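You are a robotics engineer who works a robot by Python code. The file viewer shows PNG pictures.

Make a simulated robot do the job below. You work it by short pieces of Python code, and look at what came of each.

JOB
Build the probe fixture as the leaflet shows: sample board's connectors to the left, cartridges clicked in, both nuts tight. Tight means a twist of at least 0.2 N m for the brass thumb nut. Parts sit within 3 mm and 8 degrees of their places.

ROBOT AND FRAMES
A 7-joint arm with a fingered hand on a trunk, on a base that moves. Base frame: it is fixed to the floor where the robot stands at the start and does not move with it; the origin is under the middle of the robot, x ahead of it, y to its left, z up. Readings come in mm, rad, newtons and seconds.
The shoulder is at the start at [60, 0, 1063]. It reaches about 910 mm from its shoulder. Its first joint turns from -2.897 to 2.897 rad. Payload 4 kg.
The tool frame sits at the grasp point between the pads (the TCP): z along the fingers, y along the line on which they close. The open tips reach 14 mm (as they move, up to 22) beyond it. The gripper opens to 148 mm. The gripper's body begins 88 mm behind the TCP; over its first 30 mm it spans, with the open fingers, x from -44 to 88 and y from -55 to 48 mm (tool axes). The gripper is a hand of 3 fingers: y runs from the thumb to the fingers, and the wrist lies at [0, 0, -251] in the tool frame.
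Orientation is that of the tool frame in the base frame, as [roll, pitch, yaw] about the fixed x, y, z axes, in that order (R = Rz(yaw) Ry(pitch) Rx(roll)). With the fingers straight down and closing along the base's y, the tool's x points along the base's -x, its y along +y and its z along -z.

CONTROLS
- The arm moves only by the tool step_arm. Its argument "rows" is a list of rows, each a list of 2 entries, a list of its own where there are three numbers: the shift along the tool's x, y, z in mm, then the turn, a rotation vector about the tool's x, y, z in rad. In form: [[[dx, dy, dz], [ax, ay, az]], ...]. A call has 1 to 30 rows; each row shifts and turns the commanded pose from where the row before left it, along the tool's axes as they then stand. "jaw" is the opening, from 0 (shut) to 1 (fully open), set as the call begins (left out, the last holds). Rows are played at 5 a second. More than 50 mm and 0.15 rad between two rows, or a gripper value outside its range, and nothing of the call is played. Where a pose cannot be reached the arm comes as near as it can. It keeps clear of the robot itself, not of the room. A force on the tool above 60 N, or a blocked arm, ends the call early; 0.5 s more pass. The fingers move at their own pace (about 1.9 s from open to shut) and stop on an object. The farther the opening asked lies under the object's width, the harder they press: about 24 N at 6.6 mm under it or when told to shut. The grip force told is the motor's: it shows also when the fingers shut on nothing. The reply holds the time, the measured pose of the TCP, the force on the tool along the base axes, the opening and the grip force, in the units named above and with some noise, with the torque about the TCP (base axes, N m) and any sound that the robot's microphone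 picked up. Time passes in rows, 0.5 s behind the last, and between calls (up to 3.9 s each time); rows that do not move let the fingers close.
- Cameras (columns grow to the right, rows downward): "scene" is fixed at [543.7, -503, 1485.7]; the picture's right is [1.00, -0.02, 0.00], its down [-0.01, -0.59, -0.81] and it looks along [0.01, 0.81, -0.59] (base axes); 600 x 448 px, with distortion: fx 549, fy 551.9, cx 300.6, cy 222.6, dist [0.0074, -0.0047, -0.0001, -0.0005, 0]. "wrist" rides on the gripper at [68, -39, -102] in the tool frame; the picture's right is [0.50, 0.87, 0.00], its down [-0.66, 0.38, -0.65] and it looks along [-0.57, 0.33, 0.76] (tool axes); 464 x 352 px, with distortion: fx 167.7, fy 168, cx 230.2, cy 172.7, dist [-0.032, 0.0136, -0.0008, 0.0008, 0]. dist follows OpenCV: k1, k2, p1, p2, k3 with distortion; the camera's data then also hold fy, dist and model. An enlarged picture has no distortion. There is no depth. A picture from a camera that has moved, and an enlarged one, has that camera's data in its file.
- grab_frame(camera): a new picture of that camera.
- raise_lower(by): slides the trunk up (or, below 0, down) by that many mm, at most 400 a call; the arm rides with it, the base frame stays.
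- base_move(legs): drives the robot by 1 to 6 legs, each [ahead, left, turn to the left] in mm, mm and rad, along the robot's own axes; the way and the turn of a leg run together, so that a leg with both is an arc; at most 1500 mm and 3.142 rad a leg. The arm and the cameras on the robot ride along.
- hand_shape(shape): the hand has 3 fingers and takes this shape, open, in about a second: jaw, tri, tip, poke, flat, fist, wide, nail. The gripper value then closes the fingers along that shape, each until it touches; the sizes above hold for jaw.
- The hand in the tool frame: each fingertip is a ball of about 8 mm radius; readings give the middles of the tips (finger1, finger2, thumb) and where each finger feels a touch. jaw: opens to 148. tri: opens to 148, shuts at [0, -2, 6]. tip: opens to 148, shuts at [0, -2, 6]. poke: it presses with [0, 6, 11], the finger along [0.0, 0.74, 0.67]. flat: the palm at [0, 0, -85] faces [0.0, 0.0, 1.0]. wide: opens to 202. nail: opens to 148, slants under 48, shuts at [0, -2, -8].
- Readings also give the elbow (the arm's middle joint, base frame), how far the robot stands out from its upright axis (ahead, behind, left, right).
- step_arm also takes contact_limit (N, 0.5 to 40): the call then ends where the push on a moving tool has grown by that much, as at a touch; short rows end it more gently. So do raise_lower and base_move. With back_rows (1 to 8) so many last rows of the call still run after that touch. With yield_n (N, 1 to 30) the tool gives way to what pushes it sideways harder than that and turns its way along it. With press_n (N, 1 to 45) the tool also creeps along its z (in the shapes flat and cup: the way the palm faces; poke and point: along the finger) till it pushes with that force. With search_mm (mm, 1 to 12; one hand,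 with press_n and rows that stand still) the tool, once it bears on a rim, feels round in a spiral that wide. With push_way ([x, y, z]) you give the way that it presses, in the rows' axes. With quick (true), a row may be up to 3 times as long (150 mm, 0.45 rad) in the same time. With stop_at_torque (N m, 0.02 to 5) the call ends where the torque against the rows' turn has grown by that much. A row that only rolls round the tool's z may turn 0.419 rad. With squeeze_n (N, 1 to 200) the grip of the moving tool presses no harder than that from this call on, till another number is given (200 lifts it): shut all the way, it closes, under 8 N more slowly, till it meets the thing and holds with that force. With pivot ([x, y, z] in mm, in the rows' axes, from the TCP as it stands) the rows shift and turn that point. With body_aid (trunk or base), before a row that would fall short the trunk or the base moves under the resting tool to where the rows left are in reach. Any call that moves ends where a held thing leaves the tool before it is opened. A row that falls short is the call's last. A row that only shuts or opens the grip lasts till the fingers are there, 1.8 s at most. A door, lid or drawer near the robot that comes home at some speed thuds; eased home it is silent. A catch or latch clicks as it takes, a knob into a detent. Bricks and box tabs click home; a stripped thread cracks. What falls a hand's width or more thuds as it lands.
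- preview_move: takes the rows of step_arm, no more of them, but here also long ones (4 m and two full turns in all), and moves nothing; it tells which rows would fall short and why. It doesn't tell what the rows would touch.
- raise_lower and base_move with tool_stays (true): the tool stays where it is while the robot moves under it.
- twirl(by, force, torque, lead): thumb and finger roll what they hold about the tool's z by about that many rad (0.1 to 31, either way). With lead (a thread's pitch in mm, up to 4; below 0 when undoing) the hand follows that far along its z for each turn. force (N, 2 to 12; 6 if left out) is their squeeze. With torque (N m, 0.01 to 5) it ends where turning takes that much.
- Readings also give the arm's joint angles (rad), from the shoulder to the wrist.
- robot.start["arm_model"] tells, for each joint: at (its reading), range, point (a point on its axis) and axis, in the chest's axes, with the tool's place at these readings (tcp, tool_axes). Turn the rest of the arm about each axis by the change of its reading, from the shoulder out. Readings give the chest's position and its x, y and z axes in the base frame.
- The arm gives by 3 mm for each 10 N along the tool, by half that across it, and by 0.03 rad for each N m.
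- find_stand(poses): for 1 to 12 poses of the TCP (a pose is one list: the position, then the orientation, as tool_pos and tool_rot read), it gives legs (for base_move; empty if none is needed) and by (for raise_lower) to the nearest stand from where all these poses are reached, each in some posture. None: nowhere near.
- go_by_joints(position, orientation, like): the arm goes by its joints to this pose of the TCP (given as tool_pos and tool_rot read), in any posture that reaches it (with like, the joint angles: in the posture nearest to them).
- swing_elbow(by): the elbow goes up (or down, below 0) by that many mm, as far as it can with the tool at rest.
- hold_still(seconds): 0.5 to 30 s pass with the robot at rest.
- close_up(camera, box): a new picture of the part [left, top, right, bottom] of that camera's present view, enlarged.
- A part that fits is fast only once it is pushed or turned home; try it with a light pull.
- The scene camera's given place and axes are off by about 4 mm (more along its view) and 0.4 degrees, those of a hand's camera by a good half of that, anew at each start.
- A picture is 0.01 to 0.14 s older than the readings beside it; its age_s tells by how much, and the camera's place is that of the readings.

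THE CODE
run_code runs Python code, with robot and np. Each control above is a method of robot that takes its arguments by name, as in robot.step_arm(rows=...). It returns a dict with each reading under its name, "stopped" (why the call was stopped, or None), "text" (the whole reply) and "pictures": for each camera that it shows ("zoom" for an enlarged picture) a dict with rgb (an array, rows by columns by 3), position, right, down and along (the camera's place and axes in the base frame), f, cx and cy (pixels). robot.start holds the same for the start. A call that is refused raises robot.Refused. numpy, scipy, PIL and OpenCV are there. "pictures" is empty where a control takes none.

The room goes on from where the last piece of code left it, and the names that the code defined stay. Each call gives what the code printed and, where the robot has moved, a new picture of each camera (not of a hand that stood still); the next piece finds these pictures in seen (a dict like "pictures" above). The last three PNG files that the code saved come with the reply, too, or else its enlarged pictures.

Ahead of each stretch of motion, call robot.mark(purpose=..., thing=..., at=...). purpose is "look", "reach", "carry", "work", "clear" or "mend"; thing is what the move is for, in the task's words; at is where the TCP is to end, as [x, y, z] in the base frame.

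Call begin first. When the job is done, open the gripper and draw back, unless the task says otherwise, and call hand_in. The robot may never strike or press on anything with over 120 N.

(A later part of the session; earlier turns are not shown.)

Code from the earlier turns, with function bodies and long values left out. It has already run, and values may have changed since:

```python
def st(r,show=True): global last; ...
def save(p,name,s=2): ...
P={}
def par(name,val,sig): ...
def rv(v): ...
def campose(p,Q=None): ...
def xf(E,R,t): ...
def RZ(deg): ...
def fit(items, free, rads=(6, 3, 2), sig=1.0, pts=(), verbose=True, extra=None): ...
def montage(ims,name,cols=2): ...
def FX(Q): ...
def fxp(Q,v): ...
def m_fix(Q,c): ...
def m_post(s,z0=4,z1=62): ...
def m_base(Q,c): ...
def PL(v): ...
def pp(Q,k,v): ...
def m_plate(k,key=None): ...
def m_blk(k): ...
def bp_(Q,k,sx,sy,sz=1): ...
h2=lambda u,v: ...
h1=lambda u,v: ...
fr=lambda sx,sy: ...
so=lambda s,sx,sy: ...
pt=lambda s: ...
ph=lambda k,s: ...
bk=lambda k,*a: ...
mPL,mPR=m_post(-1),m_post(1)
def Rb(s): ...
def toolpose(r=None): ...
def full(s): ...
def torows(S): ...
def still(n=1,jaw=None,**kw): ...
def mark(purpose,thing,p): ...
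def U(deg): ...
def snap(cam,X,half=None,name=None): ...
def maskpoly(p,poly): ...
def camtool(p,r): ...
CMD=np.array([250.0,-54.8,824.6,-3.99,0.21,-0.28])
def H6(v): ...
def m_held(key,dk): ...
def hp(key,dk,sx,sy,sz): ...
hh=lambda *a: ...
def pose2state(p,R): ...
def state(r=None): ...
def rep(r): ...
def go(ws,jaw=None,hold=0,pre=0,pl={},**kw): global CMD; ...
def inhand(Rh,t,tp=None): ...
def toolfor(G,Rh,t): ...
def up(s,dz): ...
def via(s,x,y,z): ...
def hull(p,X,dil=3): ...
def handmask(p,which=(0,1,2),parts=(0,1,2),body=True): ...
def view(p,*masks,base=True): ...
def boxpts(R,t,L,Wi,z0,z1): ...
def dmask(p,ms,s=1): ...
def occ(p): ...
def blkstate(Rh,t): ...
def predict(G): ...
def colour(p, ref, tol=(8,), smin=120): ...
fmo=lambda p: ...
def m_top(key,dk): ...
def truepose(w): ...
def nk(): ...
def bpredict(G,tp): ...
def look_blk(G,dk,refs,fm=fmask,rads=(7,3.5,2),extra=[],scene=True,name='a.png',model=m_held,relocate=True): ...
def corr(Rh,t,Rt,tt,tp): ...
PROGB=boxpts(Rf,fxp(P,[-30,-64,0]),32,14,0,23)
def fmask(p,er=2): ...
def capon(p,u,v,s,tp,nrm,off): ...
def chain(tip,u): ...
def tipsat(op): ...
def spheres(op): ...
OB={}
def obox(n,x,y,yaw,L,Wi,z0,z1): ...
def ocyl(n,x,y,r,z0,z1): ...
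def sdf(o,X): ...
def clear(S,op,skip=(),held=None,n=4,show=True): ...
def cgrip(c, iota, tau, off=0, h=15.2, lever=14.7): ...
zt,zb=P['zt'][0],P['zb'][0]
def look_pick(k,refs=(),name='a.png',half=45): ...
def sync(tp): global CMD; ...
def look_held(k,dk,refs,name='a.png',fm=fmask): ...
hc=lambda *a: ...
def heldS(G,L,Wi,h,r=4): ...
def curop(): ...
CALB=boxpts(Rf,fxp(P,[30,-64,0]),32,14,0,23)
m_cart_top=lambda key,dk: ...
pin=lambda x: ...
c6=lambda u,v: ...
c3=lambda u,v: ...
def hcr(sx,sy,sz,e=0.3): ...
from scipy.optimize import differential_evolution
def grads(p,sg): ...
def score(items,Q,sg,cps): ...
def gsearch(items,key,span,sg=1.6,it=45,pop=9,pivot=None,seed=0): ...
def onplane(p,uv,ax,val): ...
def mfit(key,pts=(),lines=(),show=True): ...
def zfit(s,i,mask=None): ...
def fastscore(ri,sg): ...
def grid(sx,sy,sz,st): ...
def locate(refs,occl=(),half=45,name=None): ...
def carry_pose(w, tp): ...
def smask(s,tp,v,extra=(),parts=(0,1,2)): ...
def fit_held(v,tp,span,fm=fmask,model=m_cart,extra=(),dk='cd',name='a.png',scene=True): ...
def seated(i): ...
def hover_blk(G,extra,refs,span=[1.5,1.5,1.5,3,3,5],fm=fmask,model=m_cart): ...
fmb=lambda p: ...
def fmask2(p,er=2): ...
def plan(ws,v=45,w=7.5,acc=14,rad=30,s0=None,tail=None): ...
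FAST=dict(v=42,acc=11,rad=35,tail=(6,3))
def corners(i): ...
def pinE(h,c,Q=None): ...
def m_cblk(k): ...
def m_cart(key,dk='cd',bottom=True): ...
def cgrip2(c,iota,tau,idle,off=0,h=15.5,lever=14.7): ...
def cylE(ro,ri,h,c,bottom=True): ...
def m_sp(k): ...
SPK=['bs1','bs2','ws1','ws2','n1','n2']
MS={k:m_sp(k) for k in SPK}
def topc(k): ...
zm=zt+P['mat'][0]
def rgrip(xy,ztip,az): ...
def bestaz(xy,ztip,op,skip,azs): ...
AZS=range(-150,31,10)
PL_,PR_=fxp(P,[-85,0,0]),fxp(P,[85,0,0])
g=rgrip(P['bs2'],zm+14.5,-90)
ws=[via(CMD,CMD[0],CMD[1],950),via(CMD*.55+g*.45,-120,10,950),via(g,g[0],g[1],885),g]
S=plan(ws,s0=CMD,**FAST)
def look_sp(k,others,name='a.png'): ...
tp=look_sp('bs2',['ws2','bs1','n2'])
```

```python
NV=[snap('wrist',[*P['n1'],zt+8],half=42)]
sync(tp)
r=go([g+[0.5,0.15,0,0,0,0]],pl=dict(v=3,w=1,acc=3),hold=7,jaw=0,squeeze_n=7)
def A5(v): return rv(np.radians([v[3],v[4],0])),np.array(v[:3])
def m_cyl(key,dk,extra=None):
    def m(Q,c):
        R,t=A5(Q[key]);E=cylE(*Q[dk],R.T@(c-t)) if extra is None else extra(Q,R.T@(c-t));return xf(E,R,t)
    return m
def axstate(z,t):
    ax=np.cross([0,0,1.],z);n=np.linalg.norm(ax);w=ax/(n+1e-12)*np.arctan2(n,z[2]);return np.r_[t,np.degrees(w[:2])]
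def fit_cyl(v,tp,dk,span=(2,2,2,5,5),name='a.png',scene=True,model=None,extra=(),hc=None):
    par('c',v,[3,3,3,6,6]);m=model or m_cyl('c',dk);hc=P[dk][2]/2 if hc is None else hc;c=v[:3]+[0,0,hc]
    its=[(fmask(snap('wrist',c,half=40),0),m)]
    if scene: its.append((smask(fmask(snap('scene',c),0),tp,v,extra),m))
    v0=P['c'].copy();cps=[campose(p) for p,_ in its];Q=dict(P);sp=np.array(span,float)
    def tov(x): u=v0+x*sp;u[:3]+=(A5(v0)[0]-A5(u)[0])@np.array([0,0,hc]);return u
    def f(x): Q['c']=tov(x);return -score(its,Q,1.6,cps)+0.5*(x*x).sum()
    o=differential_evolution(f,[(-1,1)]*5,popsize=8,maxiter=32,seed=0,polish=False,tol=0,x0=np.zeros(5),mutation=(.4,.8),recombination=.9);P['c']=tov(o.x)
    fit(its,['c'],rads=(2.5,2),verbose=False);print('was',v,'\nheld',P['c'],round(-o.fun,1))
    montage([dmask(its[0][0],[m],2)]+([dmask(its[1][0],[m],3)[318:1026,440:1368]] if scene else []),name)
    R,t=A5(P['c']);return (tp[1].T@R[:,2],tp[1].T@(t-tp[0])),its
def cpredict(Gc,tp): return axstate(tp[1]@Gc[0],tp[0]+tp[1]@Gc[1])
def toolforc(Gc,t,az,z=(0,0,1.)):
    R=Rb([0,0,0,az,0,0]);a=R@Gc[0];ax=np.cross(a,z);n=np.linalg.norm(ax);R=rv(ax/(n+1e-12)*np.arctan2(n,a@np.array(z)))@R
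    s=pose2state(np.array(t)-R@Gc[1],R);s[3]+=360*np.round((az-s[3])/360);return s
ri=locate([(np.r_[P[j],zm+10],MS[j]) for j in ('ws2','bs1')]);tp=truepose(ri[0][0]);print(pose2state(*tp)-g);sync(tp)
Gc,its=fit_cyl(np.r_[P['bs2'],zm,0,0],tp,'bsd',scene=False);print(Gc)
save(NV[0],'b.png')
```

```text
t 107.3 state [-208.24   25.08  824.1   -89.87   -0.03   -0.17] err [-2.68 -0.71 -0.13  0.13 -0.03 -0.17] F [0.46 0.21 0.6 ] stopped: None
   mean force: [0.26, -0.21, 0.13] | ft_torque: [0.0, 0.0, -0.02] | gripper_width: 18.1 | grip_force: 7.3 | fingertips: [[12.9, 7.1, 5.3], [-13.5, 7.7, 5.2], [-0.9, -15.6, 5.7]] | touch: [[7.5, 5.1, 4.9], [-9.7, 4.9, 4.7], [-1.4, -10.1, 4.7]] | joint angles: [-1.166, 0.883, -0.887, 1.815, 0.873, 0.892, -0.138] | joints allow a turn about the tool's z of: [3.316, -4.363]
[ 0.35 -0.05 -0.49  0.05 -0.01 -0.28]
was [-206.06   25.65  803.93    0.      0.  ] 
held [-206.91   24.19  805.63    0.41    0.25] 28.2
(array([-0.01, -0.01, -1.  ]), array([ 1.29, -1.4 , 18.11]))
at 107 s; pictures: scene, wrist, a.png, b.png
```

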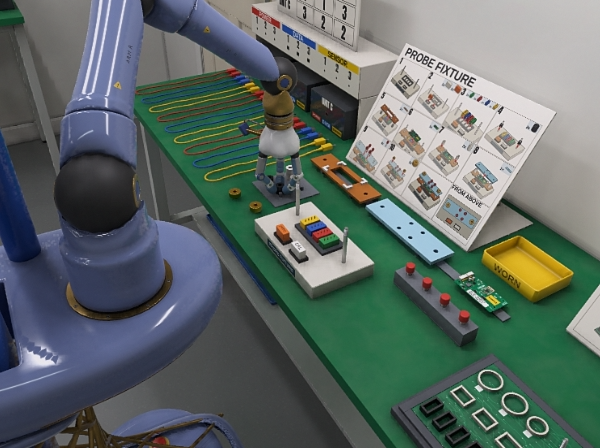

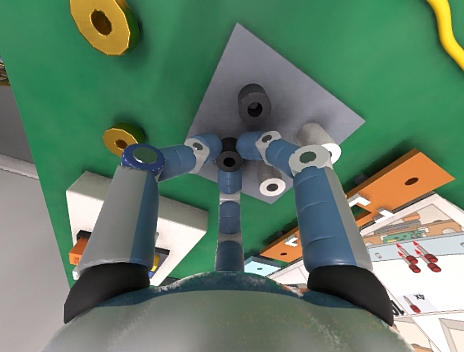

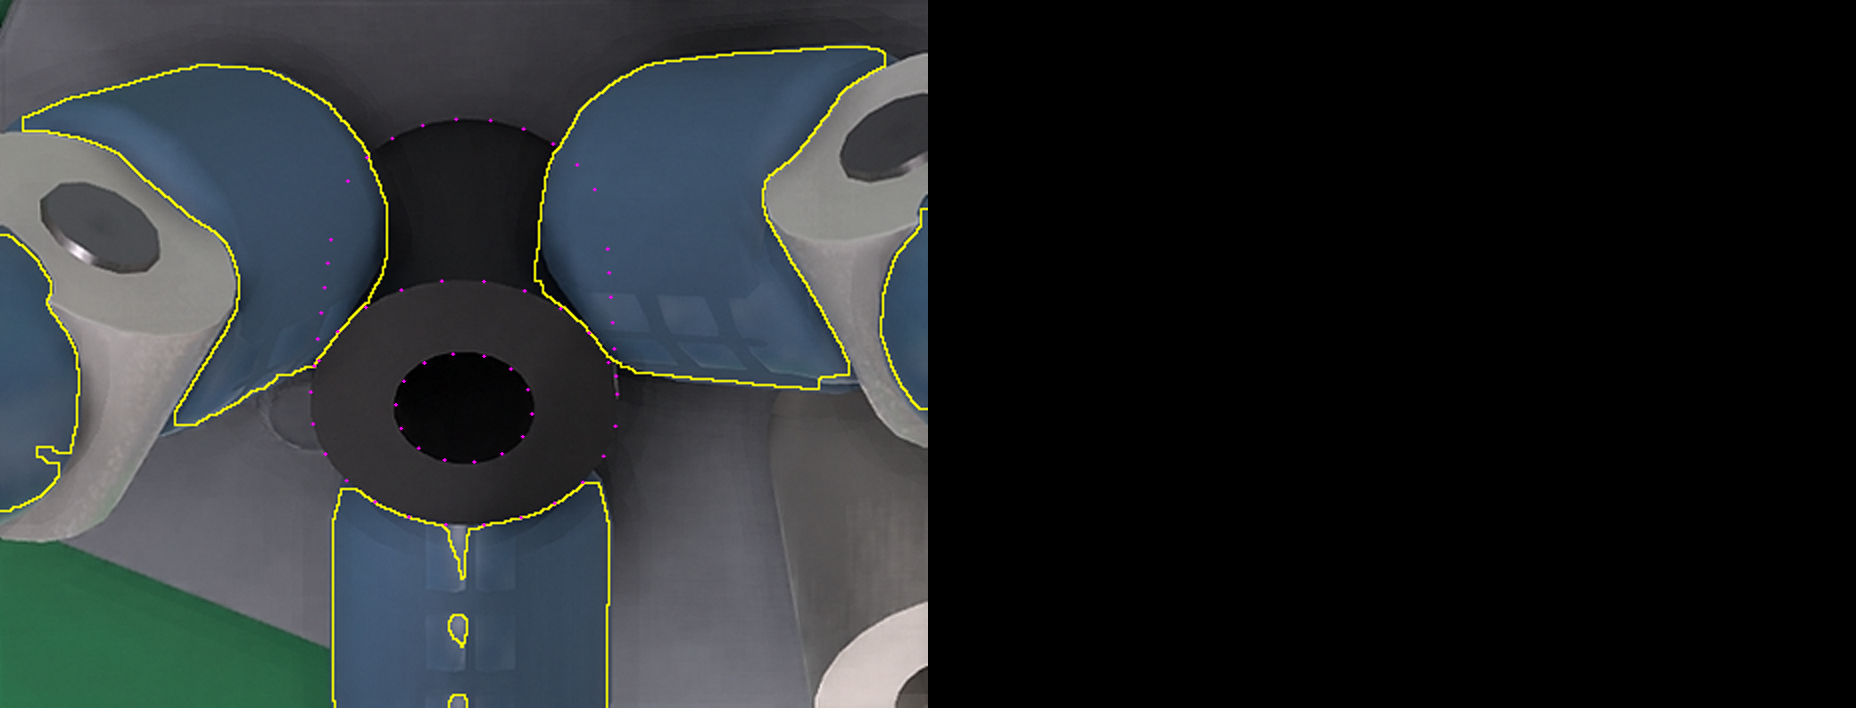

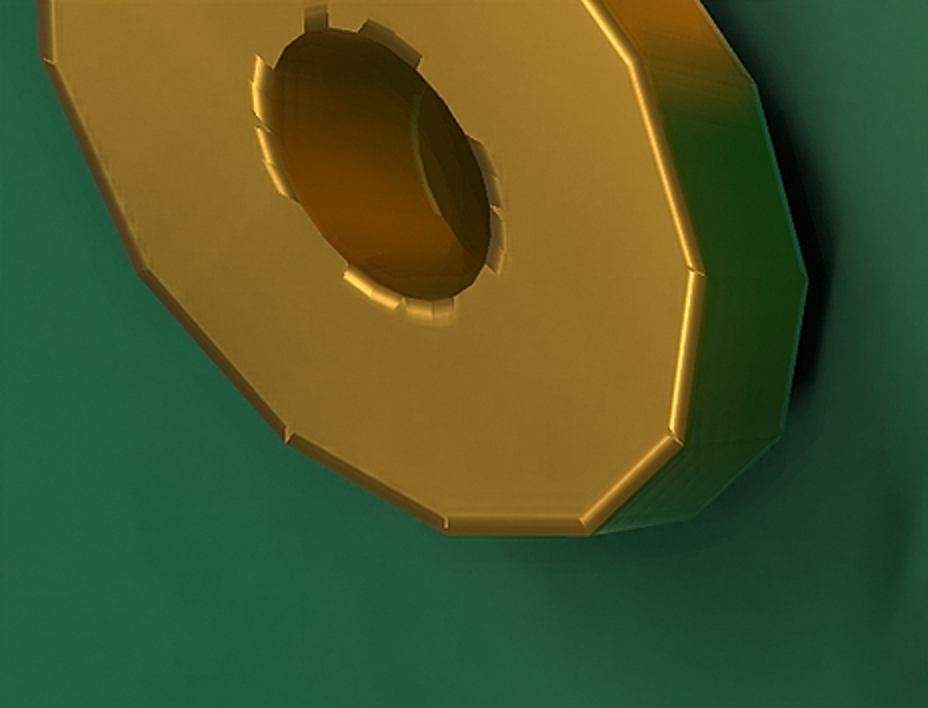

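```python
P['bsd'][:]=[10,4.45,20];P['wsd'][:]=[10,4.45,30]
def cheld(Gc,r,h): return np.array([np.r_[Gc[1]+Gc[0]*z+(r-4)*np.array([np.cos(a),np.sin(a),0]),4] for z in (4,h-4) for a in np.arange(0,6.28,.785)])
Gc=(Gc[0],np.array([0.4,-0.6,19.2]));OB.pop('bs2');HP=78.3
g=toolforc(Gc,PL_+[0,0,HP+5],-60);print(g)
ws=[up(CMD,60),via((CMD+g)/2,-160,15,950),via(g,g[0],g[1],952),g]
S=plan(ws,s0=CMD,**FAST);print(len(S));cl=clear(S[2:],curop(),held=cheld(Gc,10,20))
assert cl[0][0]>3
mark('carry','black spacer',g)
r=go(ws,pl=FAST)
def mods(): return [PROGB,CALB]+[seated(i) for i in range(4)]
def cylpts(v,r,h): R,t=A5(v);return np.array([(r*np.cos(a),r*np.sin(a),z) for a in np.arange(0,6.28,.4) for z in (0,h)])@R.T+t
def hover_cyl(Gc,dk,refs,occl,span=(2,2,2,4,4),**kw):
    v=cpredict(Gc,(CMD[:3],Rb(CMD)));ri=locate(refs,[cylpts(v,P[dk][0]+2,P[dk][2])]+occl,name='b.png');tp=truepose(ri[0][0])
    print('true tool',pose2state(*tp),'err',pose2state(*tp)-CMD);sync(tp)
    Gc,its=fit_cyl(cpredict(Gc,tp),tp,dk,span,**kw);return Gc,tp,its
REFL=[([-45,-10,835],m_fix),([-27,-60,835],m_fix),([-82,0,860],mPL),([30,-60,835],m_fix)]
Gc,tp,its=hover_cyl(Gc,'bsd',REFL,mods());print('post',PL_,Gc)
```

```text
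[-82.35   0.69 933.2  -60.    -0.11  -0.67]
13
  clearance [(5.2, 'postL', 'held', np.float64(10.0)), (11.0, 'peg1', 'held', np.float64(0.0)), (13.2, 'ws2', 'f0.2', np.float64(0.0)), (18.6, 'bs1', 'f0.2', np.float64(0.0))]
t 110.0 state [-86.01  -1.13 931.9  -60.08  -0.24  -0.34] err [-3.66 -1.82 -1.3  -0.08 -0.13  0.33] F [-0.33  0.86  0.2 ] stopped: None
   ft_torque: [-0.01, -0.03, -0.01] | gripper_width: 17.7 | grip_force: 6.7 | fingertips: [[12.9, 7.1, 5.3], [-14.2, 7.5, 6.0], [0.8, -15.1, 5.0]] | touch: [[6.5, 5.1, 5.8], [-9.2, 5.4, 5.0], [-1.6, -9.9, 5.1]] | joint angles: [-1.138, 0.49, -1.045, 2.032, 0.529, 0.925, -0.71] | joints allow a turn about the tool's z of: [4.189, -2.618]
true tool [-83.02   0.04 931.79 -60.11  -0.19  -0.4 ] err [-0.67 -0.64 -1.41 -0.11 -0.08  0.26]
was [-82.94  -0.74 912.59  -0.08   0.26] 
held [-82.82  -1.48 912.83  -1.57   0.1 ] 50.5
post [-82.18  -0.07 830.7 ] (array([-0.02,  0.02, -1.  ]), array([ 0.67, -1.3 , 18.97]))
at 110 s; pictures: scene, wrist, b.png, a.png
```

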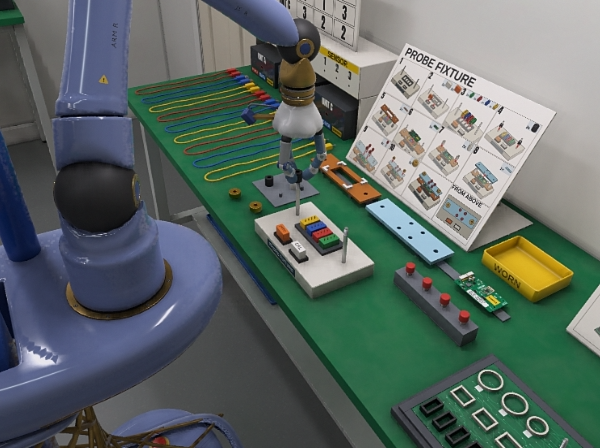

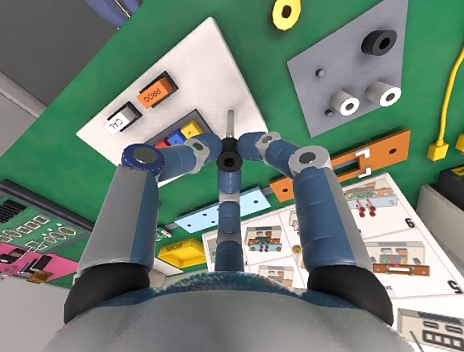

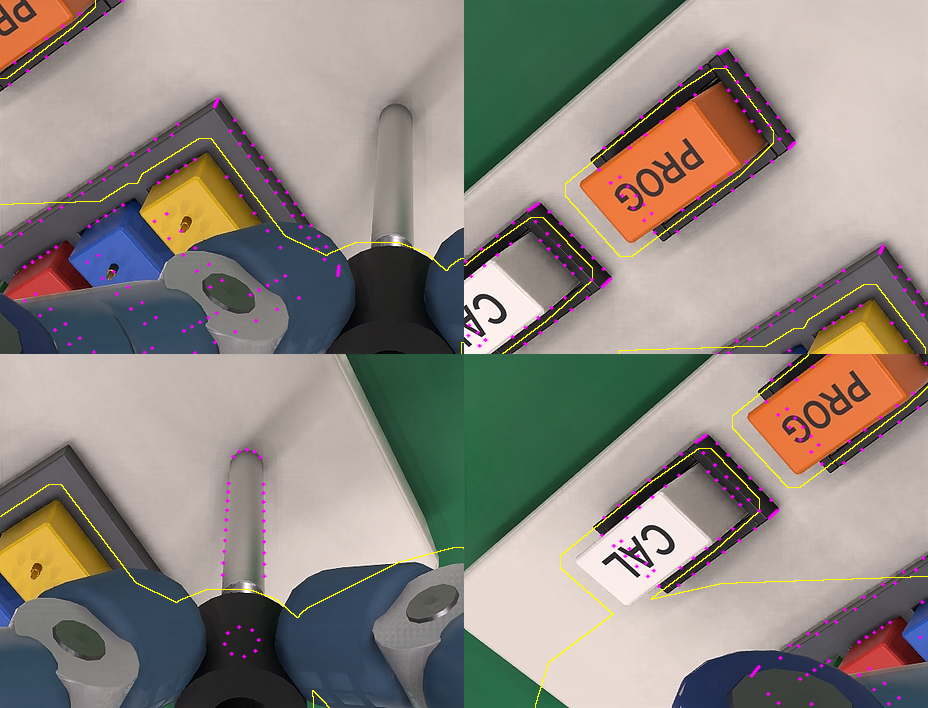

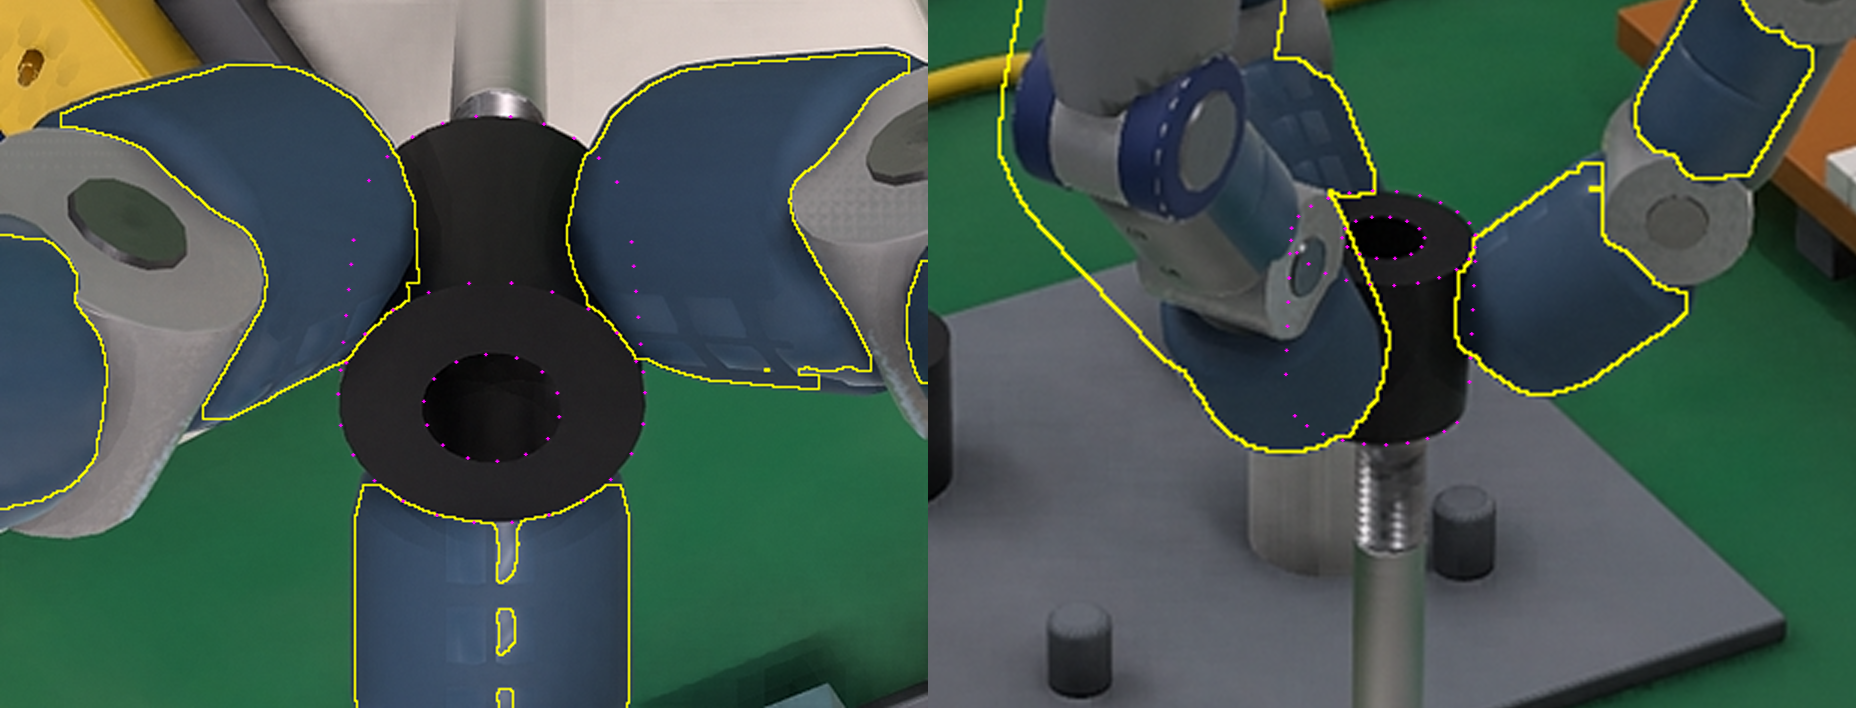

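```python
def slide_on(Gc,post,zend,az,bias=0.8,limit=5,top=None):
    top=HP if top is None else top
    v=P['c'];t=np.r_[v[:2]+bias*(post[:2]-v[:2]),zb+top+1.5];g=toolforc(Gc,t,az);print('step',g-CMD)
    e=g.copy();e[2]+=zend-t[2];e[:2]+=(1-bias)*(post[:2]-v[:2])*0.5
    S=np.vstack([plan([g,up(g,-5)],s0=CMD,v=2.5,w=1.5,acc=3,rad=.4),np.linspace(up(g,-5),e,int(np.ceil((g[2]-5-e[2])/4.9))+1)[1:]])
    return runS(S,contact_limit=limit)
def runS(S,**kw):
    global CMD
    rows=torows(S)
    while rows:
        r=robot.step_arm(rows=rows[:30],**kw);rows=rows[30:]
        if r['stopped']: break
    CMD=S[-1].copy()
    if r['stopped']: CMD=state(r);print('CMD reset')
    return rep(r)
mark('carry','black spacer',PL_+[0,0,20])
r=slide_on(Gc,PL_,zb+0.8,-60)
save(snap('scene',PL_+[0,0,CMD[2]-zb-10]),'a.png')
```

```text
step [ 0.48  0.61 -2.29  0.11  1.57 -0.09]
t 114.5 state [-81.88   1.62 851.3  -60.18   1.38  -0.27] err [ 0.59  0.83  0.8  -0.18 -0.    0.23] F [-0.32 -0.17  0.1 ] stopped: None
   ft_torque: [0.0, 0.0, 0.0] | gripper_width: 16.5 | grip_force: 6.5 | fingertips: [[12.3, 6.5, 5.9], [-13.6, 7.9, 5.2], [0.8, -15.1, 5.0]] | touch: [[8.1, 5.9, 6.0], [-8.9, 5.0, 5.3], [-1.3, -9.9, 5.4]] | joint angles: [-0.998, 0.62, -0.866, 2.115, 0.726, 0.707, -0.867] | joints allow a turn about the tool's z of: [4.189, -3.665]
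at 115 s; pictures: scene, wrist, a.png
```

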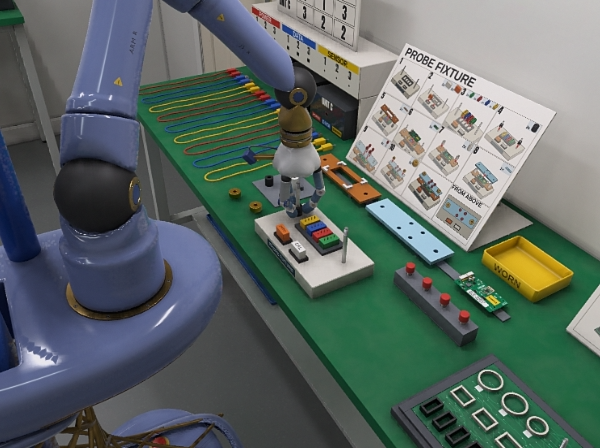

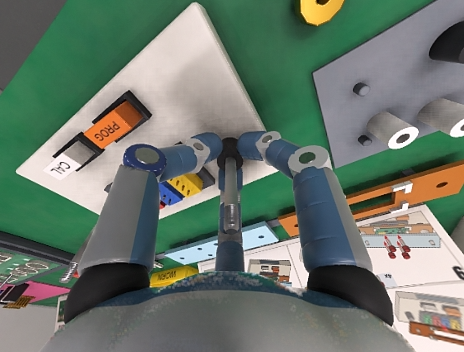

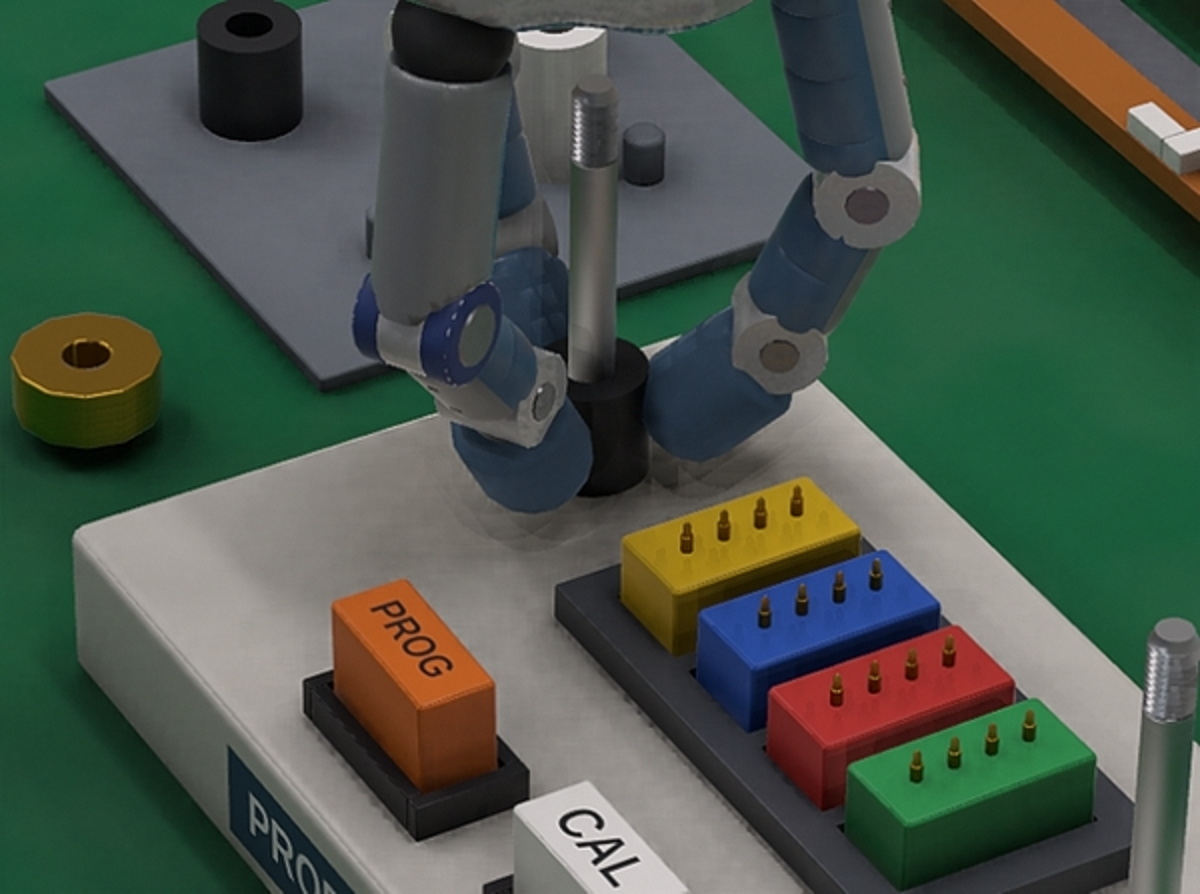

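```python
mark('clear','black spacer',up(CMD,80))
r=still(1,jaw=36);ocyl('spL',*PL_[:2],10,zb,zb+20)
g=rgrip(P['bs1'],zm+14.5,-110)
ws=[via(CMD,CMD[0],CMD[1],945),via((CMD+g)/2,-180,10,940),via(g,g[0],g[1],880),g]
S=plan(ws,s0=CMD,**FAST);print(len(S));cl=clear(S[1:],36,skip=('bs1','mat','bench','base'));assert cl[0][0]>4
mark('reach','black spacer',g)
r=go(ws,pl=FAST)
tp=look_sp('bs1',['ws2','ws1','n2'])
```

```text
t 115.9 state [-81.98   1.44 851.2  -60.18   1.38  -0.27] err [ 0.5   0.65  0.7  -0.18 -0.    0.23] F [-0.44  0.24  0.6 ] stopped: None
   mean force: [0.09, 0.28, -0.21] | ft_torque: [-0.02, 0.02, 0.03] | gripper_width: 35.9 | grip_force: 0.1 | fingertips: [[21.8, 12.6, 6.4], [-22.2, 13.3, 6.5], [-0.1, -25.2, 4.8]] | joint angles: [-0.998, 0.618, -0.866, 2.117, 0.726, 0.705, -0.867] | joints allow a turn about the tool's z of: [4.189, -3.665]
17
  clearance [(7.0, 'spL', 'f2.2', np.float64(0.0)), (12.0, 'postL', 'f2.2', np.float64(2.6)), (13.8, 'ws1', 'f0.2', np.float64(15.0)), (14.1, 'peg1', 'f1.2', np.float64(15.0))]
t 119.4 state [-249.9    17.91  823.1  -109.86    0.07    0.28] err [-1.85 -0.48 -1.13  0.14  0.07  0.28] F [-0.12 -0.85  0.4 ] stopped: None
   ft_torque: [-0.03, -0.02, 0.03] | gripper_width: 36.7 | grip_force: 0.1 | fingertips: [[23.5, 13.4, 5.8], [-22.2, 13.3, 6.5], [0.0, -25.6, 5.2]] | joint angles: [-1.265, 0.951, -0.951, 1.752, 0.946, 0.965, 0.265] | joints allow a turn about the tool's z of: [2.793, -4.712]
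true tool [-247.59   17.24  824.66 -109.77    0.12    0.25] err [ 0.46 -1.15  0.42  0.23  0.12  0.25]
at 119 s; pictures: scene, wrist, a.png
```

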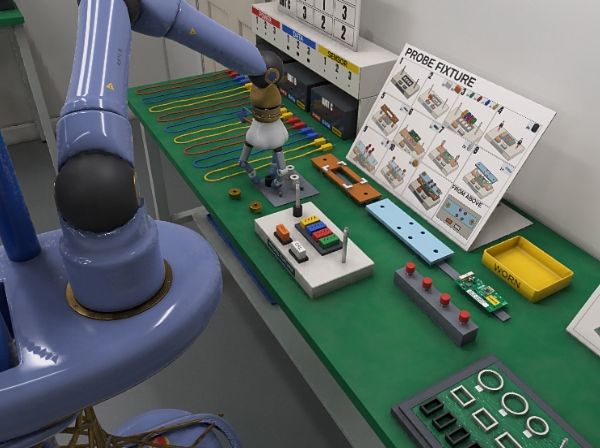

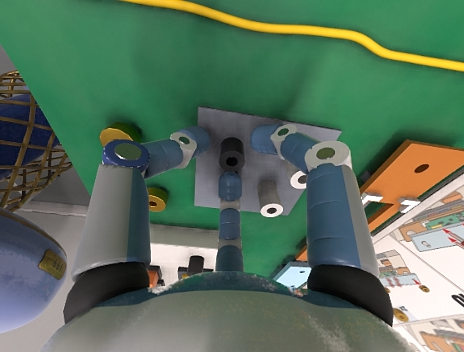

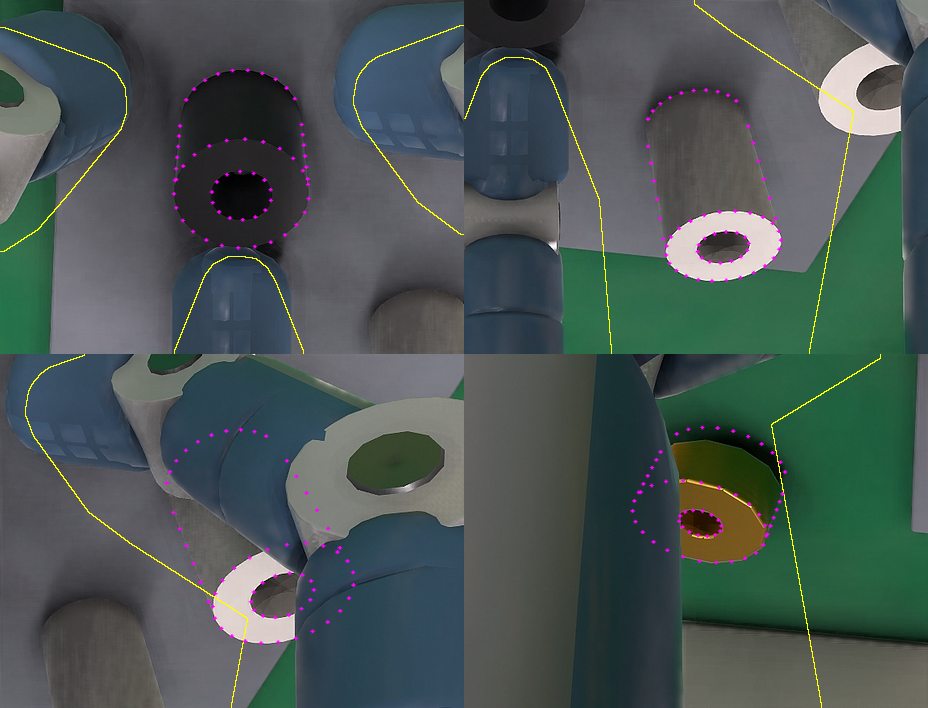

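```python
sync(tp)
r=still(5,jaw=0,squeeze_n=7)
carry_pose(snap('wrist',[*P['bs1'],zm+10]),tp)
Gc,its=fit_cyl(np.r_[P['bs1'],zm+.5,0,0],tp,'bsd',scene=False,name='c.png');print(Gc)
assert last['grip_force']>3 and np.abs(Gc[1][:2]).max()<3
OB.pop('bs1');ocyl('peg0',*P['bs1'],3.7,zm,zm+10)
g=toolforc(Gc,PR_+[0,0,HP+5],-120);print(g)
ws=[up(CMD,70),via(CMD*.7+g*.3,-170,10,955),via(g,g[0],g[1],955),g]
S=plan(ws,s0=CMD,**FAST);print(len(S));cl=clear(S[2:],curop(),held=cheld(Gc,10,20),skip=('peg0',))
assert cl[0][0]>3
mark('carry','black spacer',g)
r=go(ws,pl=FAST)
REFR=[([45,-10,835],m_fix),([30,-60,835],m_fix),([88,2,860],mPR),([-30,-10,835],m_fix),([-27,-60,835],m_fix)]
Gc,tp,its=hover_cyl(Gc,'bsd',REFR,mods());print('post',PR_,Gc)
```

```text
t 121.6 state [-249.94   18.04  823.3  -109.75    0.06    0.28] err [-2.35  0.8  -1.36  0.02 -0.05  0.03] F [-0.37  1.    0.7 ] stopped: None
   mean force: [0.33, 0.5, 0.26] | ft_torque: [0.05, -0.04, 0.01] | gripper_width: 13.5 | grip_force: 6.8 | fingertips: [[12.7, 7.7, 6.5], [-15.2, 7.5, 4.9], [0.2, -13.1, 6.4]] | touch: [[8.0, 5.9, 6.4], [-9.7, 5.4, 5.4], [-1.2, -7.8, 5.7]] | joint angles: [-1.267, 0.951, -0.953, 1.752, 0.946, 0.963, 0.264] | joints allow a turn about the tool's z of: [2.793, -4.712]
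was [-248.05   18.39  804.43    0.      0.  ] 
held [-247.86   17.43  803.79   -0.44    0.97] 26.0
(array([-0.01,  0.01, -1.  ]), array([ 0.21,  0.07, 20.87]))
[  87.67    1.49  934.87 -120.      0.42   -0.8 ]
17
  clearance [(5.1, 'postR', 'held', np.float64(14.0)), (22.1, 'mat', 'held', np.float64(0.0)), (25.0, 'ws1', 'f0.2', np.float64(0.0)), (25.1, 'bench', 'held', np.float64(0.0))]
t 125.1 state [  86.89   -0.6   934.3  -120.29    0.35   -0.94] err [-0.78 -2.08 -0.57 -0.29 -0.07 -0.13] F [ 0.63  0.11 -0.8 ] stopped: None
   ft_torque: [-0.03, 0.02, 0.0] | gripper_width: 13.4 | grip_force: 6.3 | fingertips: [[12.7, 7.7, 6.5], [-14.0, 8.0, 5.3], [0.2, -13.1, 6.4]] | touch: [[7.6, 5.6, 6.6], [-10.1, 4.9, 6.6], [-0.4, -7.8, 5.8]] | joint angles: [-0.857, 0.571, -1.264, 2.079, 0.658, 0.97, -0.227] | joints allow a turn about the tool's z of: [3.665, -3.316]
true tool [  89.54   -2.46  935.46 -120.2     0.36   -0.97] err [ 1.88 -3.95  0.58 -0.2  -0.06 -0.17]
was [ 89.75  -2.16 914.59  -0.06  -0.17] 
held [ 89.48  -2.19 915.33  -0.85  -0.55] 44.8
post [ 87.81   1.81 830.7 ] (array([ 0.  ,  0.02, -1.  ]), array([ 0.42, -0.08, 20.12]))
at 125 s; pictures: scene, wrist, c.png, b.png, a.png
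```

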